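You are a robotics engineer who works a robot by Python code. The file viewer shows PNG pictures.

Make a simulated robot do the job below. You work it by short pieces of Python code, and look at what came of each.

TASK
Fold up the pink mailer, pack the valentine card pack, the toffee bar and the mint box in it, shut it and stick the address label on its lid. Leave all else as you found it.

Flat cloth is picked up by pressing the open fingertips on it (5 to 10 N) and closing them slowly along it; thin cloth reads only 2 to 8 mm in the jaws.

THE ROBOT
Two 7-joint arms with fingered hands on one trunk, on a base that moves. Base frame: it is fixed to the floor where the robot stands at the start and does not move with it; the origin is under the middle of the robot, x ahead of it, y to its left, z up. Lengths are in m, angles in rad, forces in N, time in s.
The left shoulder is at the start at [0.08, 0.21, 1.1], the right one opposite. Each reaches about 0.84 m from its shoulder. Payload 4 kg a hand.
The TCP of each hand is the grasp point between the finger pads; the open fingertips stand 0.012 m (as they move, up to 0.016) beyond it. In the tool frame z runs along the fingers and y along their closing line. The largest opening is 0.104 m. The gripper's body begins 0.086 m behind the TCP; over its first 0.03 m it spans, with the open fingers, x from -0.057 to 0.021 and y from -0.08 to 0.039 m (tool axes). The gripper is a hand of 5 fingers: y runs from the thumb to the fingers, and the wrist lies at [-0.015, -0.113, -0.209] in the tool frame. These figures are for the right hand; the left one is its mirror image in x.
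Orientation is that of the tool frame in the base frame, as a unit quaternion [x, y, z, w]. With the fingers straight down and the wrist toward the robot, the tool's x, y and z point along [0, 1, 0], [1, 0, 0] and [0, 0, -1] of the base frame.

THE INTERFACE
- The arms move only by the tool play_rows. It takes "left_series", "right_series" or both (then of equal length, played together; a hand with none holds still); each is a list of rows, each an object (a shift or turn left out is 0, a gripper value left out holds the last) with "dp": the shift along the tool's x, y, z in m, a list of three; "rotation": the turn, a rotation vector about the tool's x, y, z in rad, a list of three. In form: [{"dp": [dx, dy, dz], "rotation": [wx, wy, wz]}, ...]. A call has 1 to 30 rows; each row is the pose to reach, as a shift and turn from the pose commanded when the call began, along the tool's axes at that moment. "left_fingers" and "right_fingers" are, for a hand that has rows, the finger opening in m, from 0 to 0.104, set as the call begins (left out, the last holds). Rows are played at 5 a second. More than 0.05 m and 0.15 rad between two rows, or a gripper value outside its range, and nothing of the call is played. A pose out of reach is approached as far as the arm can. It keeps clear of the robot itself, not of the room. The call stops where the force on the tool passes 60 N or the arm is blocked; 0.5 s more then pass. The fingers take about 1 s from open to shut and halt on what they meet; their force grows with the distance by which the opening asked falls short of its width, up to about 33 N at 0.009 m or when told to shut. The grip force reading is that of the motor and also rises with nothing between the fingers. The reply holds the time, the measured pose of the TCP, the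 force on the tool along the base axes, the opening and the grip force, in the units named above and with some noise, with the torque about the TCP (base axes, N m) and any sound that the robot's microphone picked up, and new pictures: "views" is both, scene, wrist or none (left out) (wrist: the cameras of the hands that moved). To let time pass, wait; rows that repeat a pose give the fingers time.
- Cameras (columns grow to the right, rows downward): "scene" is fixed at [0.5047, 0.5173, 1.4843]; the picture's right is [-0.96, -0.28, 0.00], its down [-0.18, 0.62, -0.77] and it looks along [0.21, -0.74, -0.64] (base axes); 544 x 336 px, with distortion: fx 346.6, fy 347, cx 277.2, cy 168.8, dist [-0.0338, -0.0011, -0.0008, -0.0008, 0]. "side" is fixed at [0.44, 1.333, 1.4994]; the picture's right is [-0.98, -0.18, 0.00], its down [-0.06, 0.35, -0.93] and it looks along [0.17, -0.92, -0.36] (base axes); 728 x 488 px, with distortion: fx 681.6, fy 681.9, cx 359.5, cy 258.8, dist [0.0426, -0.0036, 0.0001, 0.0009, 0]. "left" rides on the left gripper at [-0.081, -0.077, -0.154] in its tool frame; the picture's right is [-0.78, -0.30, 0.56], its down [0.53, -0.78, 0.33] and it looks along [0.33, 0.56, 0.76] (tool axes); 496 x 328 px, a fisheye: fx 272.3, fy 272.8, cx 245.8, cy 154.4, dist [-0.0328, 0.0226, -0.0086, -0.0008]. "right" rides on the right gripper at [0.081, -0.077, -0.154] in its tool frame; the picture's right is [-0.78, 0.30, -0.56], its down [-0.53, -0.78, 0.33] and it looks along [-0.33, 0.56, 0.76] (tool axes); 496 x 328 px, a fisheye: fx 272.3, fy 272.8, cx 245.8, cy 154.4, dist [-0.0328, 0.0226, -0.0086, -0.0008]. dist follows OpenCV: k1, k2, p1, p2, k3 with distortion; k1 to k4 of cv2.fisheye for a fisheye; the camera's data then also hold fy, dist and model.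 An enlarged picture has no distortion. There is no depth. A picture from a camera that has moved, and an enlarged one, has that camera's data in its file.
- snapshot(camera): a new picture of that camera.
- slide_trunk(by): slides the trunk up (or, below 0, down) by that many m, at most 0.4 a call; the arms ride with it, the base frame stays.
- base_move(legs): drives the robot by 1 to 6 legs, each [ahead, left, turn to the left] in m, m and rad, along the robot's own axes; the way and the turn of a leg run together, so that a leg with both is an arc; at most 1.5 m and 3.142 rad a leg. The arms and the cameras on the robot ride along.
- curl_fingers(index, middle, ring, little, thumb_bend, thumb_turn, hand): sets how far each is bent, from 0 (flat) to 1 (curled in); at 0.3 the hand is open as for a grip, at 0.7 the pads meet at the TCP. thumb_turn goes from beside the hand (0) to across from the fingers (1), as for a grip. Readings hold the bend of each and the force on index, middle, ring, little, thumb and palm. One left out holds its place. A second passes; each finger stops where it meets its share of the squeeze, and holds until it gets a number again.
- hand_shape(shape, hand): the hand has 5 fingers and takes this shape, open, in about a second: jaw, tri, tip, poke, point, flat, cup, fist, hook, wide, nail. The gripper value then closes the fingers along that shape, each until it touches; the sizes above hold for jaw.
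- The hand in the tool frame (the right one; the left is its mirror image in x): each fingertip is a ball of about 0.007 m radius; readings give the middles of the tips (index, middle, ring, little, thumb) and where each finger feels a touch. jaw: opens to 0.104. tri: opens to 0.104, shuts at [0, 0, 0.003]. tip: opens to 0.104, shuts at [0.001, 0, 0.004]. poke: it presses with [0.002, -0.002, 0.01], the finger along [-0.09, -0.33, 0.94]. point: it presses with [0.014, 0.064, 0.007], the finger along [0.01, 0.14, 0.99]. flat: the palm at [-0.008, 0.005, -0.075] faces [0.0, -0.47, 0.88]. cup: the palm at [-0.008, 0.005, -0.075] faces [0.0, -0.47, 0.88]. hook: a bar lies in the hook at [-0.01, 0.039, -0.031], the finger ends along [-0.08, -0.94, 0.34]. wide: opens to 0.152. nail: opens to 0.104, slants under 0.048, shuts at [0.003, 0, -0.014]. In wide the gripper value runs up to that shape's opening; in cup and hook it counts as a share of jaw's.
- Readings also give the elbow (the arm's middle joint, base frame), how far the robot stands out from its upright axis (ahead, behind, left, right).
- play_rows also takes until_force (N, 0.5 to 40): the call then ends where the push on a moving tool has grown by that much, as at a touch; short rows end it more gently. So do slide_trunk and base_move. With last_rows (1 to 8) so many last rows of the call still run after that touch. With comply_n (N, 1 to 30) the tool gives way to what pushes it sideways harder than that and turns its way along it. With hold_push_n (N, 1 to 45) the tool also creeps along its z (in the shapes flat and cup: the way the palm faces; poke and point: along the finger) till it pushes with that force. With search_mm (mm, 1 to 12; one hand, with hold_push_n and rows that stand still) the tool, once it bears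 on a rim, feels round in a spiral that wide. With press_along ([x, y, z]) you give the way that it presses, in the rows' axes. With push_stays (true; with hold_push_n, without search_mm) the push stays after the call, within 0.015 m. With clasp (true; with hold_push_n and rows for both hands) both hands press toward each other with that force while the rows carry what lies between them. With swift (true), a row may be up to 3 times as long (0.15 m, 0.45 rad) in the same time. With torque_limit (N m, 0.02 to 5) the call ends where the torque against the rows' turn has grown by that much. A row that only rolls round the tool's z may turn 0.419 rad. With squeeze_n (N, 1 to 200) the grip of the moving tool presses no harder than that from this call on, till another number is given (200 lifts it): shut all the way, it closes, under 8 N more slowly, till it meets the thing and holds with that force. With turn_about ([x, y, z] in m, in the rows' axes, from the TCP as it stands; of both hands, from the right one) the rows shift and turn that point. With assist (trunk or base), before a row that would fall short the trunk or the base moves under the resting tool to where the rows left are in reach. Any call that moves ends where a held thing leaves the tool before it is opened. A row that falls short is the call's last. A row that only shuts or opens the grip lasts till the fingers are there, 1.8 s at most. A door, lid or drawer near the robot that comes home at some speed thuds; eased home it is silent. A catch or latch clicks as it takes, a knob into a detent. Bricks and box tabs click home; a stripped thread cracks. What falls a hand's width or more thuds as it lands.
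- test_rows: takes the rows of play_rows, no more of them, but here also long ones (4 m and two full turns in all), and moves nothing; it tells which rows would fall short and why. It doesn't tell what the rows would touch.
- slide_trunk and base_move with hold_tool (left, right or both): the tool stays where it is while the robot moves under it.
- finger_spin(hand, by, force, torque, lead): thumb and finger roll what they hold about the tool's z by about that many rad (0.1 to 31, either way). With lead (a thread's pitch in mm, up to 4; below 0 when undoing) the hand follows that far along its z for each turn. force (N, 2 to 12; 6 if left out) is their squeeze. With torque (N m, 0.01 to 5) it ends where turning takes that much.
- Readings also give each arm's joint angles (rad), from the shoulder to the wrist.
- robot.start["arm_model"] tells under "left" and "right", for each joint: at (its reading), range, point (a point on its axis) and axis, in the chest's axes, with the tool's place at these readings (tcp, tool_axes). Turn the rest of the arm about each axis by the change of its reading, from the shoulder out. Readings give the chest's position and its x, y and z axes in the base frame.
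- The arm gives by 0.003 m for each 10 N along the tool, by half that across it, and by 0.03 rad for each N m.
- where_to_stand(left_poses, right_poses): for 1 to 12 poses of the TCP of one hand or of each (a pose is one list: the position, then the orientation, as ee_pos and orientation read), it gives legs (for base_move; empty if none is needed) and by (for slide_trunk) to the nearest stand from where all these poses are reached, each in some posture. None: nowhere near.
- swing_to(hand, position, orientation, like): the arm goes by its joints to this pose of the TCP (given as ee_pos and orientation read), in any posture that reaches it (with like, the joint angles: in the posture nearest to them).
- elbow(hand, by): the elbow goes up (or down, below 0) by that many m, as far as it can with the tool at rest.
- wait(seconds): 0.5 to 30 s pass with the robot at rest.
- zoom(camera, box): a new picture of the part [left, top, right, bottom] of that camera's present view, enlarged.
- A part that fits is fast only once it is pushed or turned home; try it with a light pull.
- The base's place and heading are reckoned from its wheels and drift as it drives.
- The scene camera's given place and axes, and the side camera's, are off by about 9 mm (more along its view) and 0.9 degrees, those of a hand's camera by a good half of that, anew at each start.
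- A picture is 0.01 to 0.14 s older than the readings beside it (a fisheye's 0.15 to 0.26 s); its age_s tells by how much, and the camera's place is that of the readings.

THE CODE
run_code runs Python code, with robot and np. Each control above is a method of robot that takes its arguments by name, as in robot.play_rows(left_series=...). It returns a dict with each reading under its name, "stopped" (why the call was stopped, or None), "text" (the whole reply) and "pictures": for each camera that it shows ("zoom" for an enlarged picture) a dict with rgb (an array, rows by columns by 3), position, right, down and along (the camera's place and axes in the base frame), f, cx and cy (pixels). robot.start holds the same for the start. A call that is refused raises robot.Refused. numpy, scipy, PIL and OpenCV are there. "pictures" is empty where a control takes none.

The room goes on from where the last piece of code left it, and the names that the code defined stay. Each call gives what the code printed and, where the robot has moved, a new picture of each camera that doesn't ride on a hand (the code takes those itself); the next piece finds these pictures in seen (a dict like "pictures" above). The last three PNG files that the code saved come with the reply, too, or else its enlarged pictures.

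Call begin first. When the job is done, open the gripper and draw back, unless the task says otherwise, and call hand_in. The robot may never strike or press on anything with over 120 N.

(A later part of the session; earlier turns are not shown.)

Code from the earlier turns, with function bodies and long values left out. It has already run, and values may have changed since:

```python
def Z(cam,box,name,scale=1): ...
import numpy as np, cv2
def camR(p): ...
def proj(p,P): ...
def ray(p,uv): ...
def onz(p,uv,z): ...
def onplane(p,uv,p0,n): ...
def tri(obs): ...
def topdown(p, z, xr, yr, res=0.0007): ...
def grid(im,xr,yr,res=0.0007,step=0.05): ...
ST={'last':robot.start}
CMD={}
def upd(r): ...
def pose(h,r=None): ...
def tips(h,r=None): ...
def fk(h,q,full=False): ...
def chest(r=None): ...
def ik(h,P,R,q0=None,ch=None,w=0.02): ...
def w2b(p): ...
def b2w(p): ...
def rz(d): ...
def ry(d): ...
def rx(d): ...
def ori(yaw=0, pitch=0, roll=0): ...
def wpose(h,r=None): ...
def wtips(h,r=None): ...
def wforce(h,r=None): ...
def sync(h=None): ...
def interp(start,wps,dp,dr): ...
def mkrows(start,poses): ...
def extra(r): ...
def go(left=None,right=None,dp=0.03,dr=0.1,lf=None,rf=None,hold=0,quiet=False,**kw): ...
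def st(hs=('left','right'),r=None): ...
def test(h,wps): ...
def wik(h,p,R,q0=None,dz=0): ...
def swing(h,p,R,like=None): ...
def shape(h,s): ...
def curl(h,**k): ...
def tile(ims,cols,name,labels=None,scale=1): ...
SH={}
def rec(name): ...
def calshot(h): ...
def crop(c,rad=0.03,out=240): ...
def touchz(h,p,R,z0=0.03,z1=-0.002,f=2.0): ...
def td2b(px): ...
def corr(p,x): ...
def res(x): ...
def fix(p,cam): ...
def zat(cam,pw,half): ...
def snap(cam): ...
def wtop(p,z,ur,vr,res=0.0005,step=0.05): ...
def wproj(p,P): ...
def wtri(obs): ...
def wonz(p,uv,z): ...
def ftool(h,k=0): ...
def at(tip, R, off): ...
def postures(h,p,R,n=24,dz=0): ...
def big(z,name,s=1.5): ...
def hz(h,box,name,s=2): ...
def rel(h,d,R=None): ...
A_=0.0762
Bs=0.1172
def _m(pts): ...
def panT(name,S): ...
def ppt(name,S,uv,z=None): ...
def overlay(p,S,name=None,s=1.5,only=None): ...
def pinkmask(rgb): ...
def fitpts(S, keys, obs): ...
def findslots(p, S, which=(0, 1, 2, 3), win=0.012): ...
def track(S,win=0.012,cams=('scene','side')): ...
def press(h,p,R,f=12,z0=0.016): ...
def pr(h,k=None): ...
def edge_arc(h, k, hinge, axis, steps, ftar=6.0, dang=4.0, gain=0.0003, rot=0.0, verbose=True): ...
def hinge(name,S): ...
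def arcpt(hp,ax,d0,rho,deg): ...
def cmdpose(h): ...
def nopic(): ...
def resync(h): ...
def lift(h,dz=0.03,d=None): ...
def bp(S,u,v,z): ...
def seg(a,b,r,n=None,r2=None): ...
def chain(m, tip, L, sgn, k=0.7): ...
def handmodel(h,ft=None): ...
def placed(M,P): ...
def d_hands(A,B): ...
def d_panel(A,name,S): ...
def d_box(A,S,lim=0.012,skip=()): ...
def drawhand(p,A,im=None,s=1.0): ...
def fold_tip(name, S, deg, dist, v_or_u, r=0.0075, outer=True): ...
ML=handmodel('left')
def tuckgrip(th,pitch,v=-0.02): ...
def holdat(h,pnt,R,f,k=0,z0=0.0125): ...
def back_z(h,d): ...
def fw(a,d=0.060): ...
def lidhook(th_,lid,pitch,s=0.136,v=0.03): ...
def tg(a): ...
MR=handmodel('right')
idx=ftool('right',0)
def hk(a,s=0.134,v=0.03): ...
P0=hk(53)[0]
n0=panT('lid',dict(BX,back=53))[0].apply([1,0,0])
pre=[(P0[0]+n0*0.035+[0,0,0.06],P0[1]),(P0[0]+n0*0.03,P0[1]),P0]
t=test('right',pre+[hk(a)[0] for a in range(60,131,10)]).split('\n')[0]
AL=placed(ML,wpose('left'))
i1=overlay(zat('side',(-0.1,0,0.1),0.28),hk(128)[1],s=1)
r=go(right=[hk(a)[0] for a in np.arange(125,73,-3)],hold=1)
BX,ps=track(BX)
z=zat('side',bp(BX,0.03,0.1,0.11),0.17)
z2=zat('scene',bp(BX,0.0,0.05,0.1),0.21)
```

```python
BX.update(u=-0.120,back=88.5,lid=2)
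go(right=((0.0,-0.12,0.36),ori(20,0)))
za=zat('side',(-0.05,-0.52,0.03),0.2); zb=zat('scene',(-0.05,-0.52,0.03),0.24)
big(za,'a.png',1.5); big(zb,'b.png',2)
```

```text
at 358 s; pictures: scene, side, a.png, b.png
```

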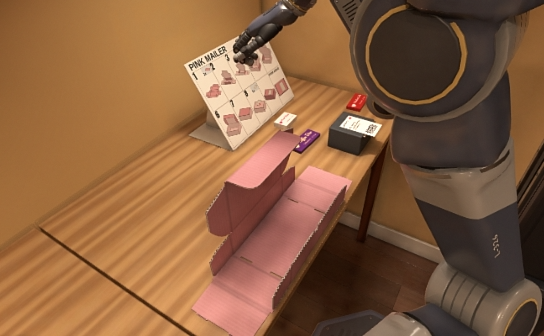

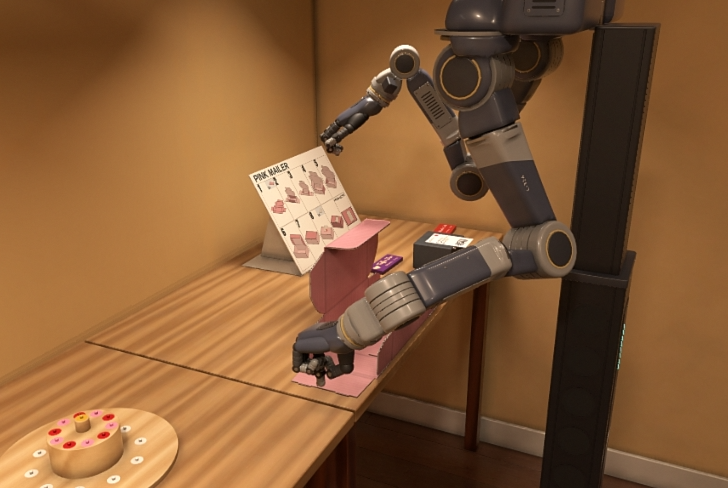

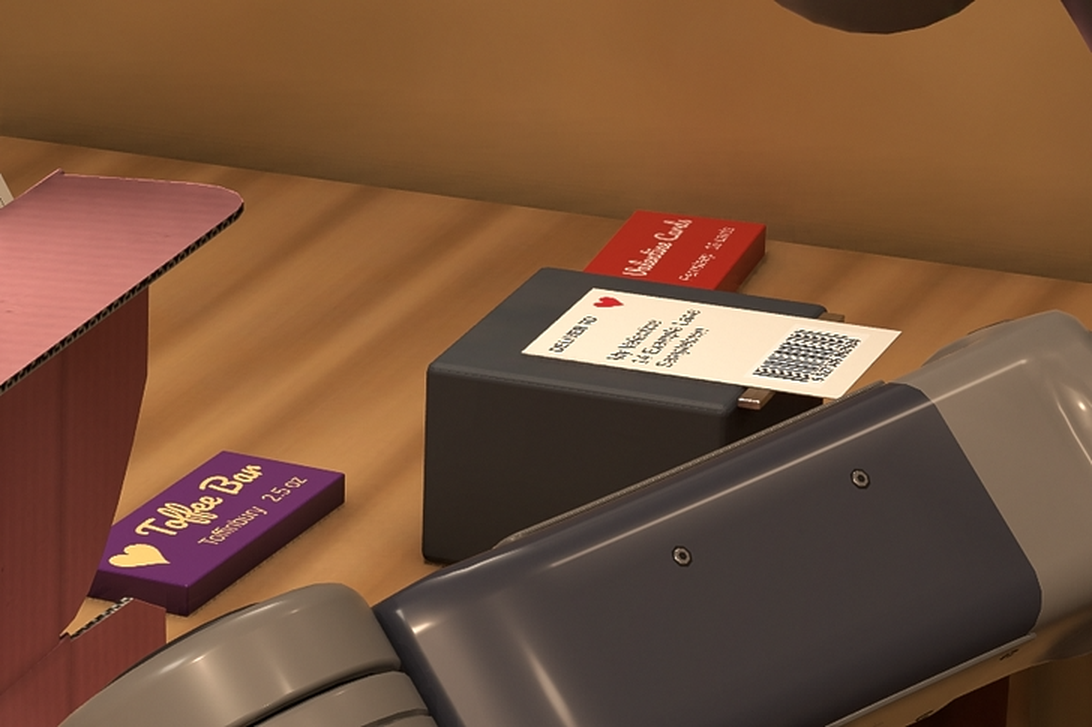

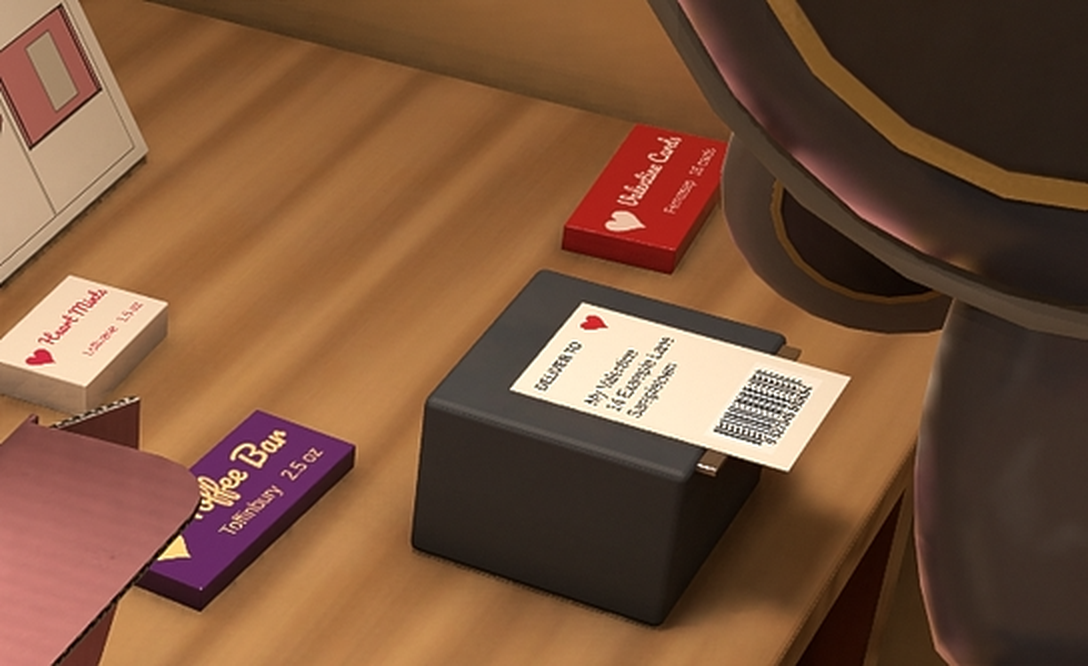

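```python
A_px=lambda x,y:((x+0.5)/1.5-0.5,(y+0.5)/1.5-0.5); B_px=lambda x,y:((x+0.5)/2-0.5,(y+0.5)/2-0.5)
for n,a,b in [('label back-left',(522,352),(510,389)),('label back-right',(593,289),(581,303)),('label front-right',(902,331),(852,377)),('label front-left',(839,398),(789,470)),
  ('disp bottom BL',(424,560),(413,548)),('disp top BL',(428,368),(426,403)),('disp top BR',(541,268),(541,270)),
  ('toffee far B',(224,451),(258,409)),('toffee far F',(344,474),(355,444)),('toffee near F',(187,586),(202,593)),('cards far B',(636,210),(635,125))]:
    print(n,wtri([(za,A_px(*a)),(zb,B_px(*b))]))
for n,b in [('disp bottom FL',(660,626)),('mint bottom nearF',(86,411)),('mint bottom farF',(166,328)),('cards bottom nearF',(673,273)),('cards bottom nearB',(561,250)),('toffee bottom nearF',(201,611)),('toffee bottom farF',(354,464))]:
    print(n,wonz(zb,B_px(*b),0))
nopic()
```

```text
label back-left (array([-0.0793, -0.4086,  0.0749]), array([0.0001, 0.0001]))
label back-right (array([-0.0783, -0.484 ,  0.0743]), array([0.0003, 0.0003]))
label front-right (array([-0.1923, -0.4848,  0.0747]), array([0., 0.]))
label front-left (array([-0.1924, -0.4105,  0.0744]), array([0., 0.]))
disp bottom BL (array([-0.0531, -0.3881,  0.0005]), array([0.0002, 0.0002]))
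disp top BL (array([-0.0534, -0.3863,  0.0724]), array([0., 0.]))
disp top BR (array([-0.0525, -0.5022,  0.0731]), array([0.0002, 0.0002]))
toffee far B (array([ 0.0427, -0.434 ,  0.0105]), array([0.0001, 0.0001]))
toffee far F (array([-0.0051, -0.4316,  0.01  ]), array([0., 0.]))
toffee near F (array([-0.0003, -0.3023,  0.0132]), array([0.0004, 0.0004]))
cards far B (array([-0.0048, -0.7505,  0.0151]), array([0., 0.]))
disp bottom FL [-0.1594 -0.3906  0.    ]
mint bottom nearF [ 0.1143 -0.4089  0.    ]
mint bottom farF [ 0.1171 -0.4869  0.    ]
cards bottom nearF [-0.0657 -0.6496  0.    ]
cards bottom nearB [-0.0119 -0.643   0.    ]
toffee bottom nearF [ 0.0019 -0.3072  0.    ]
toffee bottom farF [-0.0055 -0.4313  0.    ]
at 358 s; pictures: none, as the robot has not moved
```

```python
OBST={'disp':((-0.195,-0.505,0),(-0.05,-0.385,0.076)),'toffee':((-0.006,-0.435,0),(0.05,-0.30,0.013)),'mint':((0.113,-0.49,0),(0.168,-0.405,0.022))}
def d_obst(A,lim=0.025):
    out=[]
    for k,(lo,hi) in OBST.items():
        d=np.linalg.norm(A[0][:,:3]-np.clip(A[0][:,:3],lo,hi),axis=1)-A[0][:,3]
        if d.min()<lim: out.append((round(d.min()*1000),str(A[1][d.argmin()]),k))
    return out
def mir(ft): ft=np.array(ft,float).copy(); ft[:,0]*=-1; return ft
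FT={('left',k):np.array(v[0]['left_fingertips']) for k,v in SH.items()}
FT.update({('right',k):mir(v[0]['left_fingertips']) for k,v in SH.items()})
def ear_tip(name,S,deg,z=0.05,d=0.058):
    T=dict(S); T[name]=deg; s=1 if name[-1]=='L' else -1; fb=-1 if name[3]=='F' else 1
    return ppt(name,T,(fb*(A_+z),s*(0.1133+d)),z=-0.0075),T
def summarize(lst,n=4):
    best={}
    for d,a,b in lst: best[(a,b)]=min(d,best.get((a,b),99))
    return sorted([(d,)+k for k,d in best.items()])[:n]
for h,s,n in (('left',1,'L'),('right',-1,'R')):
  M=handmodel(h,FT[h,'point']); off=FT[h,'point'][0]; o='right' if h=='left' else 'left'
  AH=placed(handmodel(o,FT[o,'poke']),at(bp(BX,-0.02,-0.025*s,0.0095),ori(55*s,5),FT[o,'poke'][0]))
  print('hold',d_box(AH,BX,0.02))
  for yaw,pit in ((-90,15),(-90,30),(-70,20)):
    S=dict(BX)
    for e in ('earF'+n,'earB'+n):
        L=[];dh=[]
        for a in range(-10,140,10):
            tip,T=ear_tip(e,S,a); A=placed(M,at(tip,ori(yaw*s,pit),off)); 
            L+=[x for x in d_box(A,T,0.015) if not(x[1]=='index' and x[2]==e and x[0]>=-1)]+d_obst(A); dh.append(d_hands(A,AH)[0])
        S[e]=90; print(h,yaw,pit,e,summarize(L),min(dh))
```

```text
hold [(-1, 'index', 'base'), (2, 'index', 'table'), (8, 'thumb', 'front')]
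left -90 15 earFL [] 75
left -90 15 earBL [(-13, 'palm', 'dustL'), (-8, 'little', 'dustL'), (3, 'ring', 'dustL'), (6, 'ring', 'back')] 82
left -90 30 earFL [(-2, 'index', 'earFL')] 75
left -90 30 earBL [(-2, 'palm', 'dustL'), (3, 'ring', 'dustL'), (4, 'little', 'dustL'), (8, 'ring', 'back')] 82
left -70 20 earFL [(15, 'thumb', 'earFL')] 75
left -70 20 earBL [(-2, 'index', 'earBL'), (5, 'palm', 'dustL'), (9, 'thumb', 'earFL'), (13, 'little', 'dustL')] 82
hold [(-1, 'index', 'base'), (2, 'index', 'table'), (9, 'thumb', 'front')]
right -90 15 earFR [] 75
right -90 15 earBR [(-14, 'palm', 'dustR'), (-8, 'little', 'dustR'), (4, 'ring', 'dustR'), (8, 'ring', 'back')] 82
right -90 30 earFR [(-2, 'index', 'earFR'), (10, 'wrist', 'disp')] 75
right -90 30 earBR [(-2, 'palm', 'dustR'), (5, 'little', 'dustR'), (5, 'ring', 'dustR'), (10, 'ring', 'back')] 82
right -70 20 earFR [(14, 'thumb', 'earFR')] 75
right -70 20 earBR [(-3, 'index', 'earBR'), (7, 'palm', 'dustR'), (8, 'thumb', 'earFR'), (14, 'thumb', 'earBR')] 82
at 358 s; pictures: none, as the robot has not moved
```

```python
lib8=r'''
def chk(h,path,S,lim=0.012,ft=None,start=None,ignore=(),other=True,n=5):
    if isinstance(path,tuple): path=[path]
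    M=handmodel(h,ft); o='right' if h=='left' else 'left'; AO=placed(handmodel(o),CMD[o]); L=[]
    for P in interp(start or CMD[h],path,0.012,0.08):
        A=placed(M,P); L+=[x for x in d_box(A,S,lim)+d_obst(A) if (x[1],x[2]) not in ignore]
        if other:
            d=d_hands(A,AO)
            if d[0]<25: L.append((d[0],str(d[1]),'other '+str(d[2])))
    return summarize(L,n)
def safe(h,path,S=None,mind=3,dp=0.03,ignore=(),**kw):
    c=chk(h,path,S or BX,ignore=ignore)
    if c: print('  near:',c)
    if c and c[0][0]<mind: raise RuntimeError('too near')
    r=go(**{h:path},dp=dp,**kw)
    if r['stopped'] or any('out of reach' in l for l in extra(r)): raise RuntimeError('stopped')
    return r
'''
open('lib8.py','w').write(lib8); exec(lib8)
shape('right','poke'); shape('left','point'); fr=ftool('right'); fl=ftool('left'); RH=ori(58,5)
safe('right',[((-0.12,-0.22,0.3),ori(40,5)),at(bp(BX,-0.06,-0.12,0.11),RH,fr),at(bp(BX,-0.025,-0.03,0.09),RH,fr),at(bp(BX,-0.012,-0.025,0.03),RH,fr)])
holdat('right',bp(BX,-0.012,-0.025,0),RH,12)
RE=ori(-70,20)
tip,T=ear_tip('earFL',BX,-14)
safe('left',[at(tip+[-0.01,0.08,0.05],RE,fl),at(tip+[0,0.03,0],RE,fl),at(tip,RE,fl)])
r=go(left=[at(ear_tip('earFL',BX,a)[0],RE,fl) for a in range(-7,71,7)],dp=0.012,hold=2); pr('left',0); print(r.get('left_mean force'))
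z=zat('side',bp(BX,-0.03,0.12,0.04),0.14); z2=zat('scene',bp(BX,-0.03,0.12,0.04),0.14)
tile([overlay(z,dict(BX,earFL=70),s=1),overlay(z2,dict(BX,earFL=70),s=1.33)],2,'a.png')
```

```text
r [-0.1313 -0.0245  0.0077] F [-1.4  0.5 12.1] [12.3, 0.1, 0.0, 0.1, 0.0, 0.0] [0.0048, 0.003, 0.01]
l [-0.1455  0.1424  0.0498] F [-0.5  0.4 -1.3] [0.9, 0.0, 0.1, 0.0, 0.0, 0.1] [-0.0104, 0.0699, 0.0048]
[-0.61, 0.89, -0.35]
at 376 s; pictures: scene, side, a.png
```

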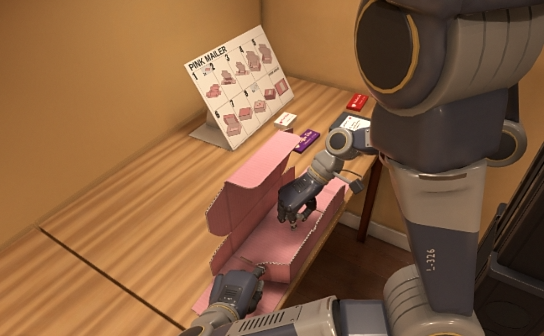

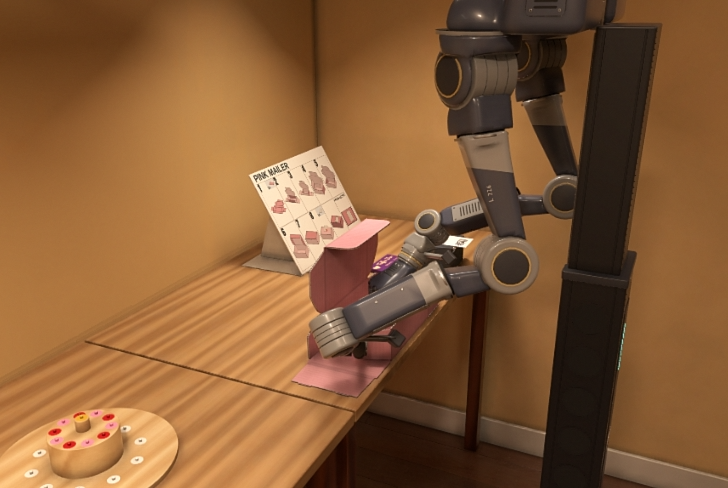

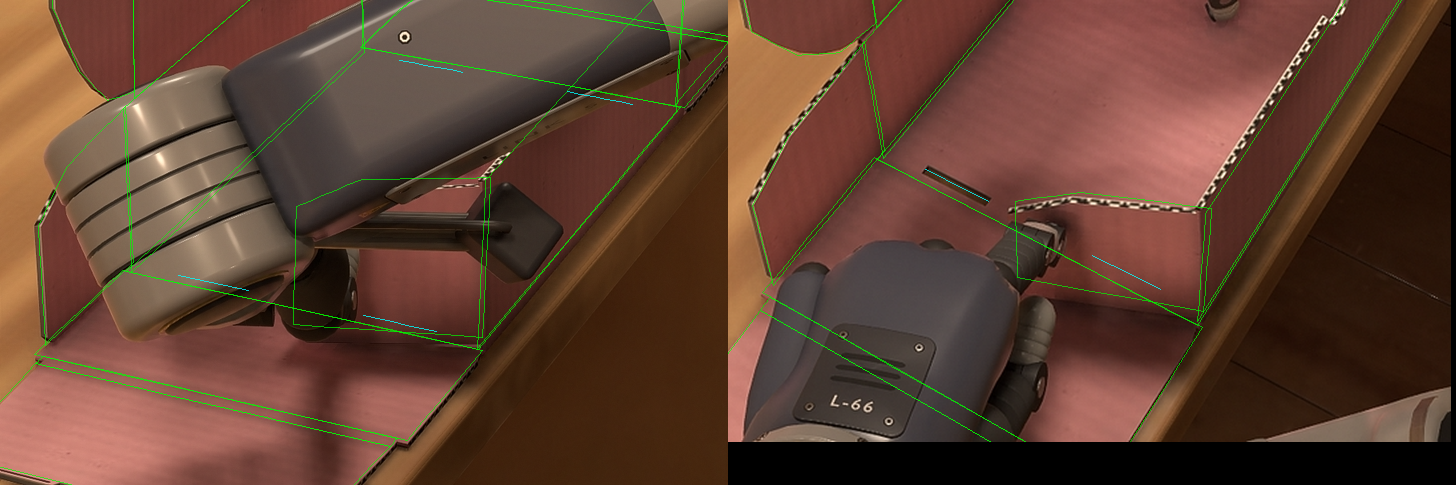

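```python
r=go(left=[at(ear_tip('earFL',BX,a)[0],RE,fl) for a in np.linspace(77,132,9)],dp=0.012,hold=2); pr('left',0); print(r.get('left_mean force'))
i1=overlay(zat('scene',bp(BX,-0.0,0.1,0.04),0.14),dict(BX,earFL=132),s=1.33)
r=go(left=[at(ear_tip('earFL',BX,a)[0],RE,fl) for a in np.linspace(125,62,8)],dp=0.012)
BX['earFL']=90
RB=ori(-62,22); tip,T=ear_tip('earBL',BX,-14)
safe('left',[at(bp(BX,0.0,0.215,0.06),RE,fl)])
i2=overlay(zat('scene',bp(BX,-0.0,0.1,0.04),0.14),BX,s=1.33)
tile([i1,i2],2,'a.png')
print(chk('left',[at(bp(BX,0.10,0.225,0.055),ori(-90,22),fl),at(tip,ori(-90,22),fl)],BX))
print(chk('left',[at(bp(BX,0.10,0.225,0.055),RB,fl),at(tip,RB,fl)],BX))
```

```text
l [-0.1479  0.0834  0.0501] F [ 0.8  1.3 -0.3] [0.8, 0.0, 0.1, 0.0, 0.0, 0.0] [-0.0177, 0.0685, 0.0051]
[0.41, 0.87, 0.18]
[]
[(8, 'thumb', 'earBL'), (9, 'index', 'earBL')]
at 383 s; pictures: scene, side, a.png
```

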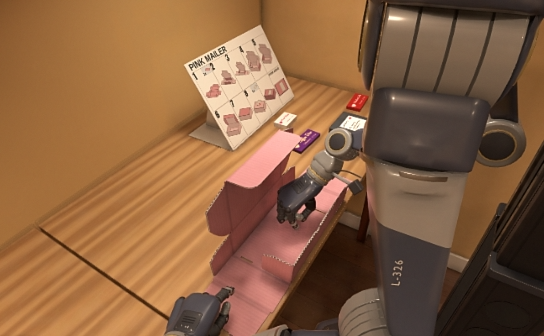

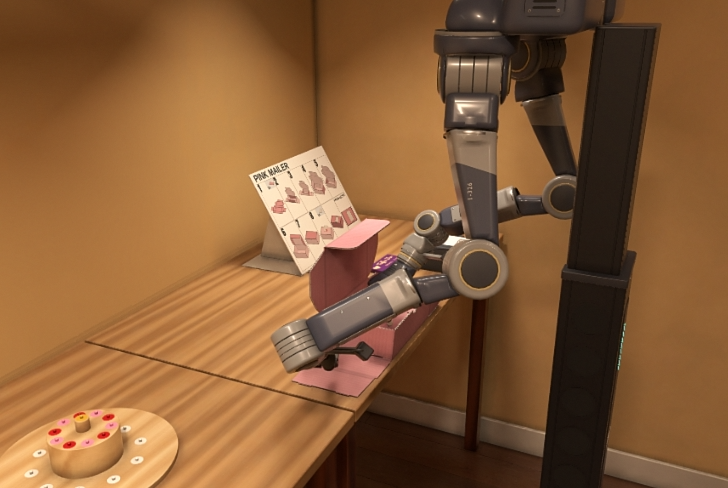

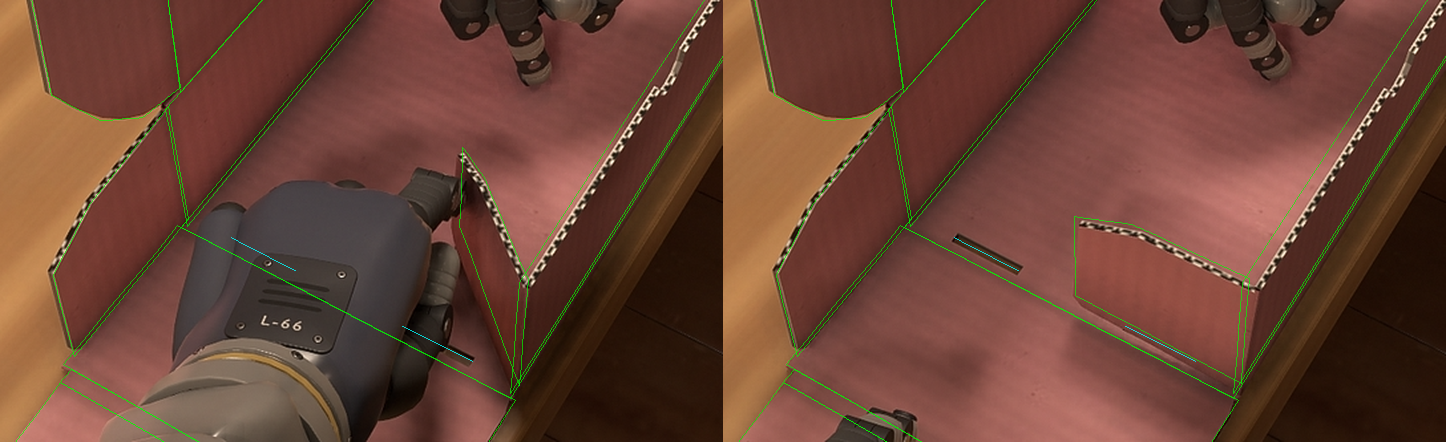

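```python
RB=ori(-68,22)
safe('left',[at(bp(BX,0.10,0.225,0.055),RB,fl),at(tip,RB,fl)])
r=go(left=[at(ear_tip('earBL',BX,a,z=0.045)[0],RB,fl) for a in np.linspace(-7,70,12)],dp=0.012,hold=2); pr('left',0); print(r.get('left_mean force'))
i0=overlay(zat('scene',bp(BX,-0.0,0.1,0.06),0.14),dict(BX,earBL=70),s=1.33)
r=go(left=[at(ear_tip('earBL',BX,a,z=0.045)[0],RB,fl) for a in np.linspace(77,132,9)],dp=0.012,hold=2); pr('left',0); print(r.get('left_mean force'))
i1=overlay(zat('scene',bp(BX,-0.0,0.1,0.06),0.14),dict(BX,earBL=132),s=1.33)
r=go(left=[at(ear_tip('earBL',BX,a,z=0.045)[0],RB,fl) for a in np.linspace(125,62,8)],dp=0.012)
BX['earBL']=90
safe('left',[at(bp(BX,0.0,0.24,0.06),RE,fl)])
i2=overlay(zat('scene',bp(BX,-0.0,0.1,0.06),0.14),BX,s=1.33)
tile([i0,i1,i2],2,'a.png')
```

```text
near: [(10, 'index', 'earBL'), (10, 'thumb', 'earBL')]
  > left hand out of reach, approached as far as the arm can: row 4 (row 4: joint 1 at its end (1 is at the shoulder); short by 0.01 m and 0.0 rad)
  ! off target left [-0.0093  0.0563  0.0045] 0.007346704231077826
Traceback (most recent call last):
  File "code59", line 3, in <module>
    safe('left',[at(bp(BX,0.10,0.225,0.055),RB,fl),at(tip,RB,fl)])
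    ~~~~^^^^^^^^^^^^^^^^^^^^^^^^^^^^^^^^^^^^^^^^^^^^^^^^^^^^^^^^^^
RuntimeError: stopped
at 384 s; pictures: scene, side
```

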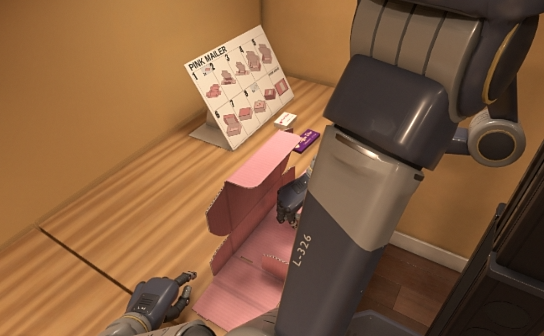

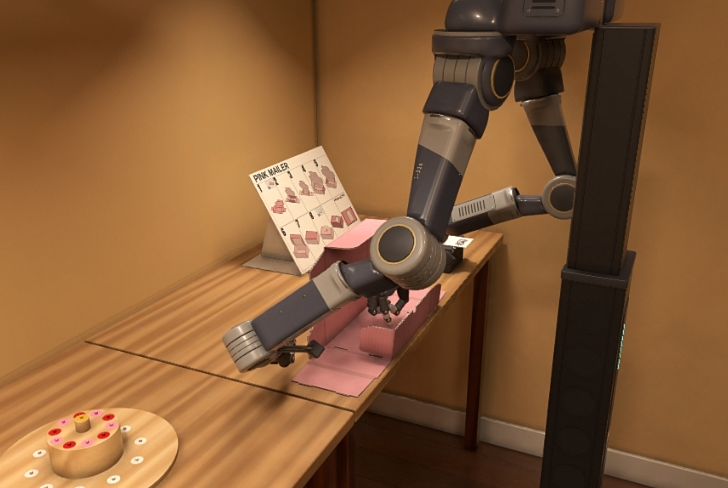

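```python
st(); print(b2w(ST['last']['left_elbow']))
P=at(ear_tip('earBL',BX,0,z=0.045)[0],RB,fl)
for dz in (0,-0.08):
    print(dz)
    for m,q,el in postures('left',*P,n=14,dz=dz)[:8]: print(round(m,2),np.round(q,2),np.round(el,2))
```

```text
left t 383.8 p [-0.0408  0.2856  0.0294] err [0. 0. 0.] rerr [0. 0. 0.] F [-0.6  0.6  0.9] w 0.0001 ff [0.1, 0.0, 0.0, 0.0, 0.1, 0.1] q [-1.859, -0.642, 1.669, 0.682, 1.93, -1.272, -2.124]
right t 383.8 p [-0.1267 -0.0247  0.0105] err [ 2.9  0.5 -0.5] rerr [-0.006 -0.001 -0.003] F [ 2.4  2.4 10.6] w 0.0 ff [10.7, 0.0, 0.0, 0.0, 0.0, 0.0] q [0.449, -0.312, -0.541, 1.429, 0.621, -0.808, -1.335]
    right_touch [[0.0049, -0.0063, 0.0083], None, None, None, None]
[-0.3325  0.3753  0.3467]
0
0.57 [ 1.29  0.76 -1.99  0.83 -0.73  0.98  0.96] [-0.32  0.41  0.37]
0.51 [ 0.84  0.27 -0.28  0.83 -2.07  1.5   1.05] [-0.33  0.25  0.29]
0.49 [ 0.78  0.26 -0.18  0.83  1.04 -1.51 -2.1 ] [-0.32  0.25  0.29]
0.47 [ 0.67  0.26 -0.01  0.83 -2.17  1.54  1.03] [-0.32  0.24  0.29]
0.44 [ 0.5   0.27  0.25  0.83  0.87 -1.57 -2.14] [-0.31  0.23  0.29]
0.41 [ 0.38  0.28  0.44  0.83 -2.34  1.6   0.98] [-0.3   0.22  0.29]
0.37 [ 0.21  0.31  0.74  0.83  0.66 -1.64 -2.21] [-0.29  0.21  0.3 ]
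0.36 [ 0.15  0.33  0.85  0.83  0.6  -1.65 -2.23] [-0.28  0.2   0.3 ]
-0.08
0.42 [ 1.39  0.99 -2.15  1.2  -0.64  0.85  1.12] [-0.34  0.46  0.35]
0.33 [ 0.82  0.19 -0.2   1.2   1.02 -1.68 -1.86] [-0.34  0.23  0.21]
0.3 [-1.57 -0.44  1.73  1.2   1.51 -1.36 -1.76] [-0.38  0.33  0.23]
0.28 [ 0.49  0.19  0.21  1.2  -2.21  1.73  1.25] [-0.33  0.22  0.21]
0.28 [-1.59 -0.41  1.8   1.2   1.46 -1.4  -1.76] [-0.38  0.32  0.23]
0.27 [ 0.44  0.19  0.27  1.2   0.92 -1.73 -1.9 ] [-0.33  0.22  0.21]
0.25 [ 0.27  0.2   0.49  1.2  -2.28  1.76  1.22] [-0.32  0.21  0.21]
0.23 [ 0.18  0.22  0.61  1.2   0.83 -1.78 -1.94] [-0.32  0.2   0.21]
at 384 s; pictures: none, as the robot has not moved
```

```python
go(left=((-0.10,0.36,0.14),ori(-45,15))); st('left')
Pw=((-0.06,0.40,0.16),ori(-45,15))
q,e1,e2=wik('left',*Pw,q0=[0.5,0.1,0.2,1.3,0.8,-1.5,-1.7]); print(q,e1)
swing('left',*Pw,like=q); st('left')
print(test('left',[at(bp(BX,0.10,0.225,0.055),RB,fl),at(tip,RB,fl)]+[at(ear_tip('earBL',BX,a,z=0.045)[0],RB,fl) for a in (30,60,90,132)]).split('\n')[0])
```

```text
left t 385.3 p [-0.1024  0.36    0.1404] err [-2.4  0.   0.4] rerr [ 0.    -0.004  0.003] F [ 0.1 -0.2  0.7] w 0.0001 ff [0.0, 0.0, 0.0, 0.1, 0.0, 0.1] q [-1.066, -0.723, 1.384, 1.431, 1.672, -1.168, -1.553]
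[ 0.7921  0.3501  0.3143  1.2835  0.784  -1.8375 -1.7266] 7.98891215915666e-06
left t 389.0 p [-0.0586  0.4007  0.1589] err [ 1.4  0.7 -1.1] rerr [-0.007 -0.004  0.002] F [-0.4 -0.7 -0.4] w 0.0001 ff [0.0, 0.1, 0.0, 0.0, 0.0, 0.0] q [0.784, 0.36, 0.34, 1.269, 0.777, -1.845, -1.738]
every row is in reach
at 389 s; pictures: scene, side
```

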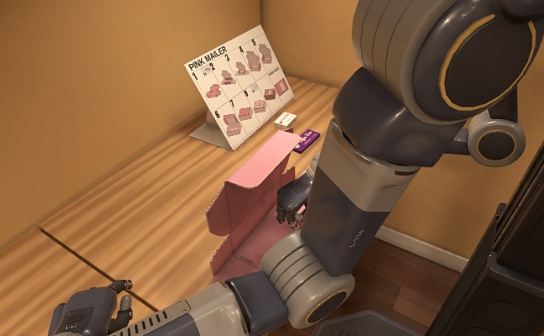

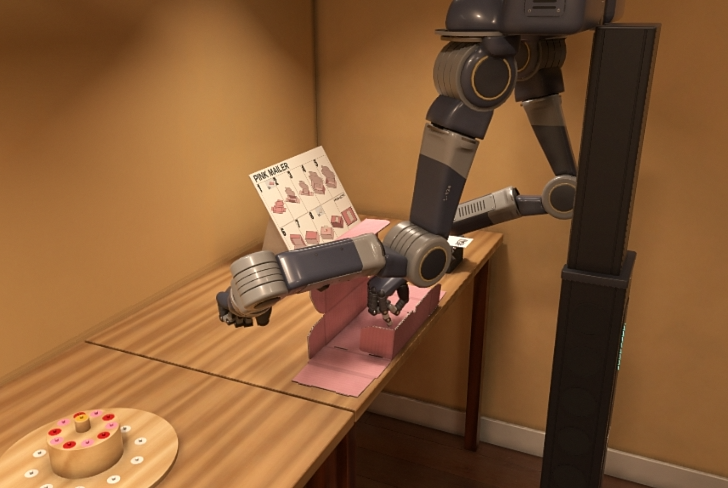

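```python
safe('left',[at(bp(BX,0.10,0.235,0.055),RB,fl),at(tip,RB,fl)])
r=go(left=[at(ear_tip('earBL',BX,a,z=0.045)[0],RB,fl) for a in np.linspace(-7,70,12)],dp=0.012,hold=2); pr('left',0); print(r.get('left_mean force'))
i0=overlay(zat('scene',bp(BX,-0.0,0.1,0.06),0.14),dict(BX,earBL=70),s=1.33)
r=go(left=[at(ear_tip('earBL',BX,a,z=0.045)[0],RB,fl) for a in np.linspace(77,132,9)],dp=0.012,hold=2); pr('left',0); print(r.get('left_mean force'))
i1=overlay(zat('scene',bp(BX,-0.0,0.1,0.06),0.14),dict(BX,earBL=132),s=1.33)
r=go(left=[at(ear_tip('earBL',BX,a,z=0.045)[0],RB,fl) for a in np.linspace(125,62,8)],dp=0.012)
BX['earBL']=90
safe('left',[at(bp(BX,0.03,0.24,0.06),RE,fl)])
i2=overlay(zat('scene',bp(BX,-0.0,0.1,0.06),0.14),BX,s=1.33); i3=overlay(zat('side',bp(BX,-0.0,0.1,0.06),0.14),BX,s=1)
tile([i0,i1,i2,i3],2,'a.png'); st('left')
```

```text
near: [(10, 'index', 'earBL'), (10, 'thumb', 'earBL')]
l [-0.0958  0.1443  0.0431] F [-0.8  0.7  0.2] [0.8, 0.0, 0.0, 0.1, 0.1, 0.0] [-0.019, 0.0683, 0.0059]
[0.8, 0.69, 0.04]
l [-0.096   0.0817  0.0452] F [ 0.7 -0.   0.3] [0.9, 0.1, 0.0, 0.1, 0.0, 0.0] [-0.0115, 0.0696, 0.0048]
[-0.22, 0.82, -0.26]
left t 400.7 p [-0.1004  0.3022  0.0363] err [ 0.1  0.1 -0. ] rerr [-0.002  0.003  0.001] F [-0.5 -0.8 -0.2] w 0.0001 ff [0.0, 0.1, 0.1, 0.0, 0.0, 0.0] q [0.709, 0.295, 0.307, 0.876, 0.688, -1.794, -2.26]
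at 401 s; pictures: scene, side, a.png
```

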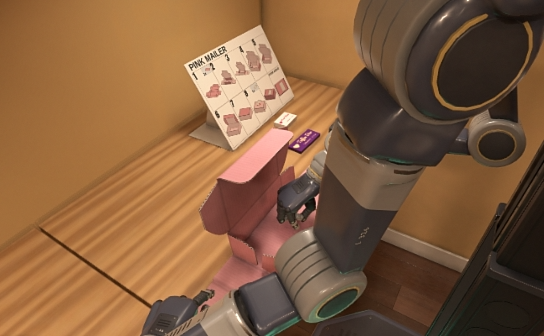

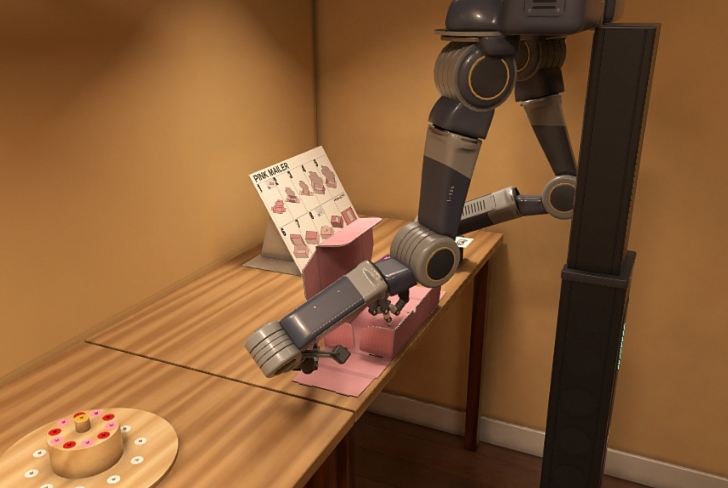

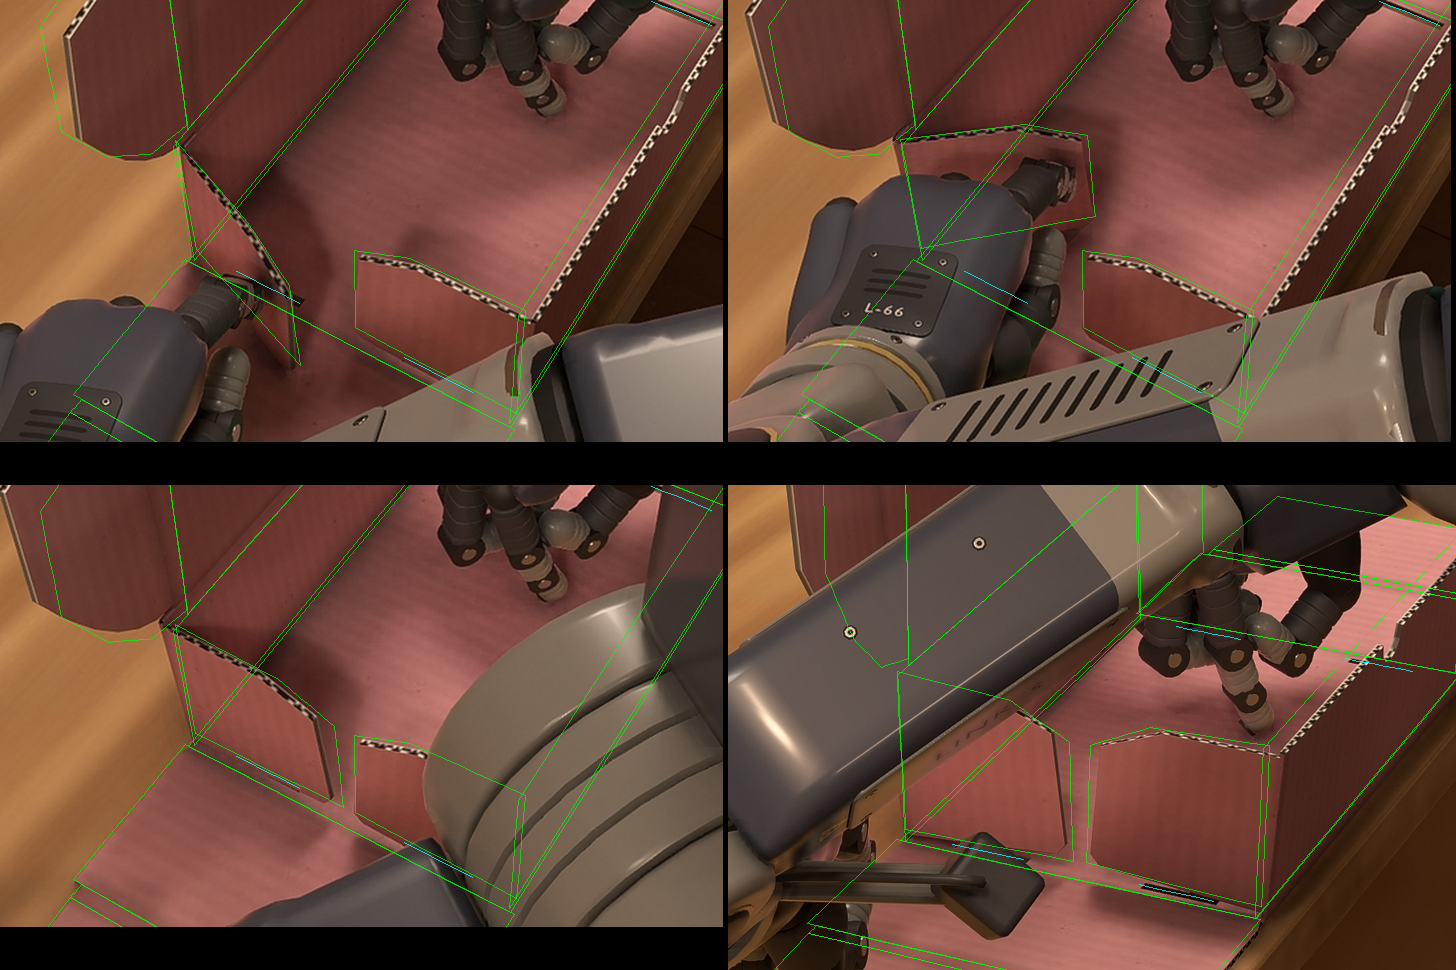

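```python
BX.update(back=84,front=86.5)
lift('right',0.02)
safe('right',[at(bp(BX,-0.025,-0.03,0.09),RH,fr),at(bp(BX,-0.07,-0.14,0.12),RH,fr),((-0.13,-0.28,0.18),ori(45,15))])
shape('right','point'); fr=ftool('right')
safe('left',[((-0.14,0.28,0.13),ori(-58,10))]); shape('left','poke'); fl=ftool('left'); LH=ori(-58,5)
safe('left',[at(bp(BX,-0.05,0.13,0.11),LH,fl),at(bp(BX,-0.025,0.03,0.095),LH,fl),at(bp(BX,-0.012,0.025,0.03),LH,fl)])
holdat('left',bp(BX,-0.012,0.025,0),LH,12); st()
RE=ori(70,18); RB=ori(68,20)
pathF=[at(ear_tip('earFR',BX,a)[0],RE,fr) for a in (-14,30,60,90,132,62)]; pathB=[at(bp(BX,0.0,-0.215,0.06),RE,fr),at(bp(BX,0.105,-0.225,0.06),RB,fr)]+[at(ear_tip('earBR',BX,a,z=0.047)[0],RB,fr) for a in (-14,30,60,90,132)]
print(test('right',pathF+pathB).split('\n')[0])
```

```text
l [-0.1319  0.0269  0.0091] F [-1.1 -1.7 11.3] [12.3, 0.1, 0.0, 0.1, 0.0, 0.0] [-0.0046, 0.0033, 0.0108]
left t 415.6 p [-0.1297  0.0266  0.0122] err [0. 0. 0.] rerr [0. 0. 0.] F [-1.1 -1.7 11.3] w 0.0001 ff [12.3, 0.1, 0.0, 0.1, 0.0, 0.0] q [0.485, -0.332, -0.483, 1.454, 0.642, -0.871, -1.41]
    left_touch [[-0.0046, 0.0033, 0.0108], None, None, None, None]
right t 415.6 p [-0.1309 -0.2808  0.1799] err [-0.9 -0.8 -0.1] rerr [ 0.001 -0.002  0.001] F [-0.1  0.7  0.3] w 0.0 ff [0.0, 0.0, 0.1, 0.1, 0.1, 0.0] q [0.581, -0.168, 0.326, 1.848, 0.974, -1.735, -1.548]
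every row is in reach
at 416 s; pictures: scene, side
```

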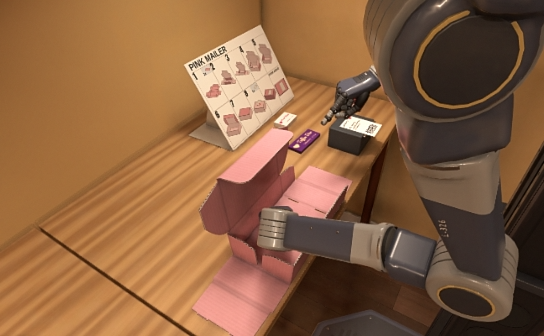

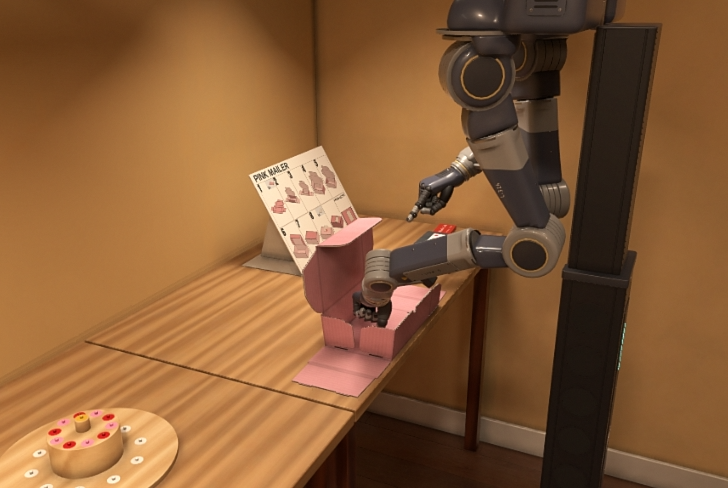

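```python
SE=dict(BX,front=88,back=88)
tip,T=ear_tip('earFR',SE,-16)
safe('right',[at(tip+[-0.005,-0.04,0.06],RE,fr),at(tip+[0,-0.015,0.0],RE,fr),at(tip,RE,fr)])
r=go(right=[at(ear_tip('earFR',SE,a)[0],RE,fr) for a in np.linspace(-7,132,21)],dp=0.012,hold=2); pr('right',0)
r=go(right=[at(ear_tip('earFR',SE,a)[0],RE,fr) for a in np.linspace(125,62,8)],dp=0.012)
BX['earFR']=90
tip,T=ear_tip('earBR',SE,-18,z=0.047)
safe('right',[at(bp(BX,0.0,-0.215,0.06),RE,fr),at(bp(BX,0.108,-0.228,0.06),RB,fr),at(tip,RB,fr)])
r=go(right=[at(ear_tip('earBR',SE,a,z=0.047)[0],RB,fr) for a in np.linspace(-10,132,22)],dp=0.012,hold=2); pr('right',0)
r=go(right=[at(ear_tip('earBR',SE,a,z=0.047)[0],RB,fr) for a in np.linspace(125,62,8)],dp=0.012)
BX['earBR']=90
safe('right',[at(bp(BX,0.02,-0.2,0.12),RE,fr)])
lift('left',0.02)
safe('left',[at(bp(BX,-0.025,0.03,0.095),LH,fl),at(bp(BX,-0.07,0.13,0.11),LH,fl),((-0.25,0.26,0.1),ori(-20,10))])
BX,ps=track(BX)
overlay(zat('scene',bp(BX,0,0,0.05),0.2),BX,'a.png',s=2.2); st()
```

```text
r [-0.1475 -0.0797  0.0558] F [ 0.8 -0.8  1.2] [1.0, 0.0, 0.1, 0.1, 0.0, 0.0] [0.0187, 0.0689, 0.005]
  near: [(6, 'thumb', 'earBR'), (10, 'index', 'earBR')]
r [-0.0908 -0.0798  0.051 ] F [ 0.3 -1.3 -0.2] [1.0, 0.0, 0.0, 0.0, 0.1, 0.0] [0.0098, 0.0684, 0.0055]
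track n 4 {'u': -0.1206, 'v': 0.0, 'yaw': 1.1268} [ 0.3 -0.  -0.2 -0.1 -0.1 -0.1  0.   0.2]
left t 443.1 p [-0.2491  0.2615  0.0989] err [ 0.9  1.5 -1.1] rerr [ 0.002  0.002 -0.001] F [ 0.3  0.3 -0.2] w 0.0001 ff [0.0, 0.0, 0.1, 0.1, 0.1, 0.0] q [0.311, -0.801, 0.492, 1.852, 1.309, -1.005, -1.648]
right t 443.1 p [-0.1046 -0.2596  0.1006] err [ 0.1  0.1 -0.9] rerr [ 0.004  0.002 -0.   ] F [ 0.3 -0.6 -0.5] w 0.0958 ff [0.0, 0.0, 0.0, 0.1, 0.0, 0.1] q [0.429, 0.072, 0.356, 1.356, 0.853, -1.831, -1.951]
at 443 s; pictures: scene, side, a.png
```

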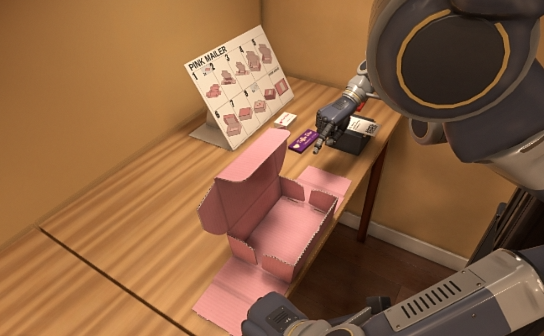

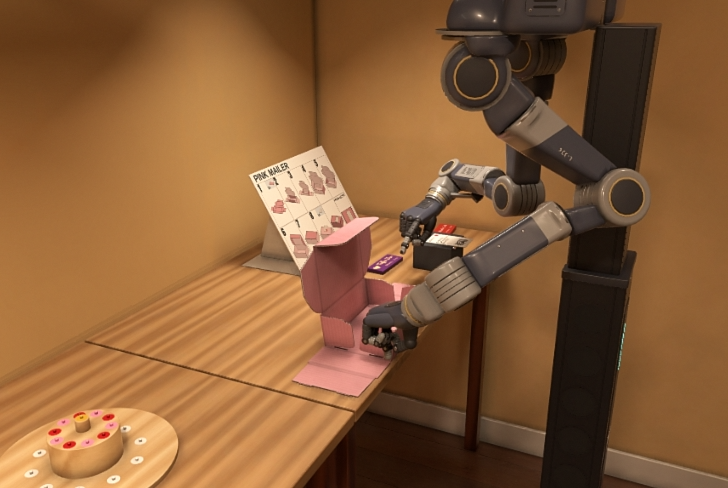

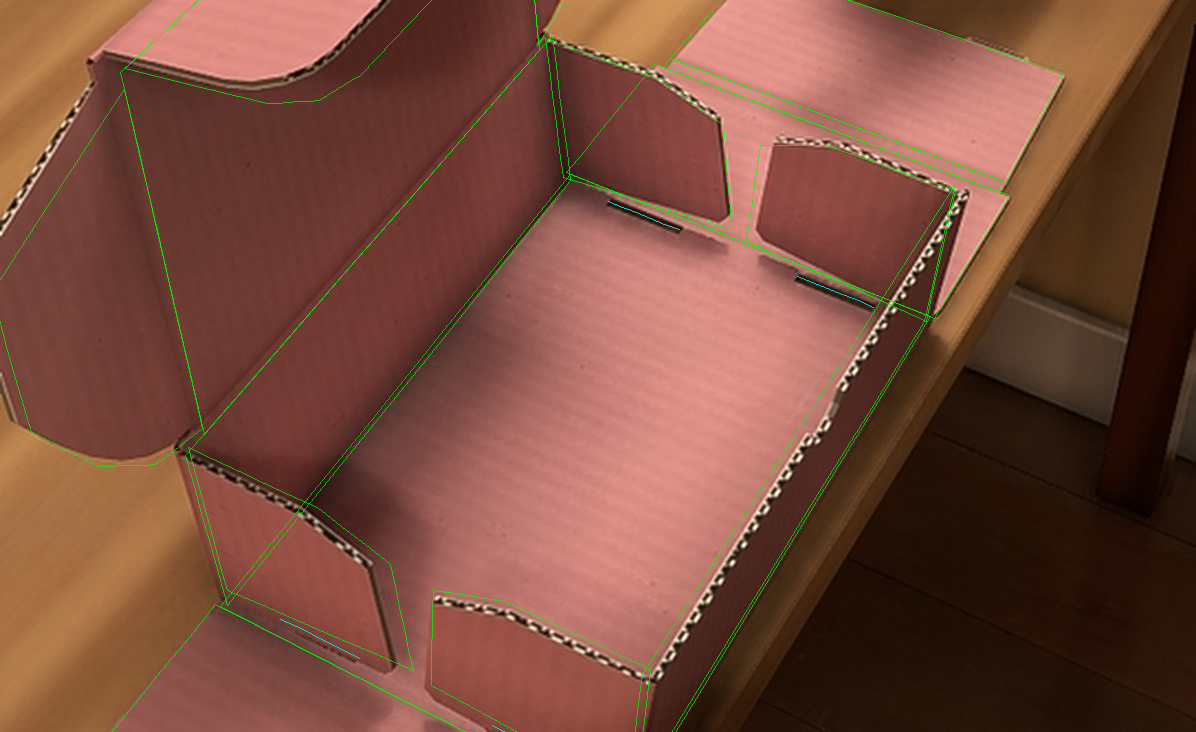

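```python
BX.update(back=81.5,front=84.5,earBL=85,earBR=87,earFL=88,earFR=87,tuck=80,lid=1)
shape('right','poke'); fl,fr=ftool('left'),ftool('right'); RL,RR=ori(-25),ori(25)
pl_=[at(bp(BX,0.0,0.24,0.08),RL,fl),at(bp(BX,0.092,0.228,0.05),RL,fl),at(bp(BX,0.092,0.228,0.02),RL,fl)]
pr_=[at(bp(BX,0.092,-0.228,0.06),RR,fr),at(bp(BX,0.092,-0.228,0.02),RR,fr)]
print(chk('left',pl_,BX),chk('right',pr_,BX))
go(left=pl_,right=pr_)
go(left=at(bp(BX,0.092,0.228,0.0072),RL,fl),right=at(bp(BX,0.092,-0.228,0.0072),RR,fr),dp=0.004,hold=1); pr('left',0); pr('right',0)
T=dict(u=-0.167,v=0,yaw=0); WL=[];WRr=[]
for a in np.linspace(0,1,9):
    S={k:BX[k]*(1-a)+T[k]*a for k in T}
    WL.append(at(bp(S,0.078,0.228,0.0072),RL,fl)); WRr.append(at(bp(S,0.078,-0.228,0.0072),RR,fr))
go(left=WL,right=WRr,dp=0.02,hold=1)
go(left=rel('left',(0.01,0.01,0.07)),right=rel('right',(0.01,-0.01,0.07)))
BX.update(T); BX,ps=track(BX,0.015)
tile([overlay(p,BX,s=s) for p,s in zip(ps,(1.4,1.05))],2,'a.png')
FT['right','thumbhook']=np.array([[0.0063,-0.0061,-0.0358],[-0.0092,-0.0041,-0.0478],[-0.0245,-0.0068,-0.0556],[-0.0359,-0.0084,-0.0628],[0.0012,-0.0298,-0.0143]]); FT['left','thumbhook']=mir(FT['right','thumbhook'])
def side_tip(n,S,a,d=0.139,u=-0.058,bend=0,r=0.008):
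    s=1 if n=='L' else -1; T=dict(S); T['out'+n]=a; T['top'+n]=bend/2; T['in'+n]=bend/2
    return ppt('in'+n,T,(u,s*(Bs+d)),z=-r),T
for h,n,s in (('left','L',1),('right','R',-1)):
  M=handmodel(h,FT[h,'thumbhook']); off=FT[h,'thumbhook'][4]
  for yaw in (0,-30,-50,-70):
    L=[]
    for a in (-4,0,15,30,45,60,75):
        tip,T=side_tip(n,BX,a); T['out'+n]=max(a,0); A=placed(M,at(tip,ori(yaw*s,33),off)); L+=[(x[0],x[1],x[2]+str(a)) for x in d_box(A,T,0.004)+d_obst(A) if not(x[1]=='thumb' and x[0]>=-1)]
    print(h,yaw,summarize(L,5))
```

```text
[] []
l [-0.0329  0.2311  0.0076] F [-0.2  0.3 -0.1] [0.0, 0.0, 0.1, 0.0, 0.0, 0.0] None
r [-0.0263 -0.2257  0.0074] F [-0.3  1.2  0.8] [0.2, 0.0, 0.1, 0.0, 0.0, 0.0] None
track n 5 {'u': -0.1638, 'v': 0.0001, 'yaw': 0.021} [ 0.4  0.2  0.   0.   0.  -0.  -0.1  0.2 -0.4 -0.5]
left 0 [(0, 'index', 'inL-4'), (0, 'middle', 'inL-4'), (3, 'index', 'table-4'), (3, 'middle', 'table-4')]
left -30 [(0, 'index', 'inL-4'), (0, 'middle', 'inL-4'), (3, 'index', 'table-4'), (3, 'middle', 'table-4')]
left -50 [(0, 'index', 'inL-4'), (0, 'middle', 'inL-4'), (3, 'index', 'table-4'), (3, 'middle', 'table-4')]
left -70 [(0, 'index', 'inL-4'), (0, 'middle', 'inL-4'), (3, 'middle', 'table-4')]
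right 0 [(0, 'index', 'inR-4'), (0, 'middle', 'inR-4'), (3, 'index', 'table-4'), (3, 'middle', 'table-4')]
right -30 [(0, 'index', 'inR-4'), (0, 'middle', 'inR-4'), (3, 'index', 'table-4'), (3, 'middle', 'table-4')]
right -50 [(0, 'index', 'inR-4'), (0, 'middle', 'inR-4'), (3, 'index', 'table-4'), (3, 'middle', 'table-4')]
right -70 [(0, 'index', 'inR-4'), (0, 'middle', 'inR-4'), (3, 'middle', 'table-4'), (20, 'wrist', 'disp-4'), (21, 'wrist', 'disp0')]
at 453 s; pictures: scene, side, a.png
```

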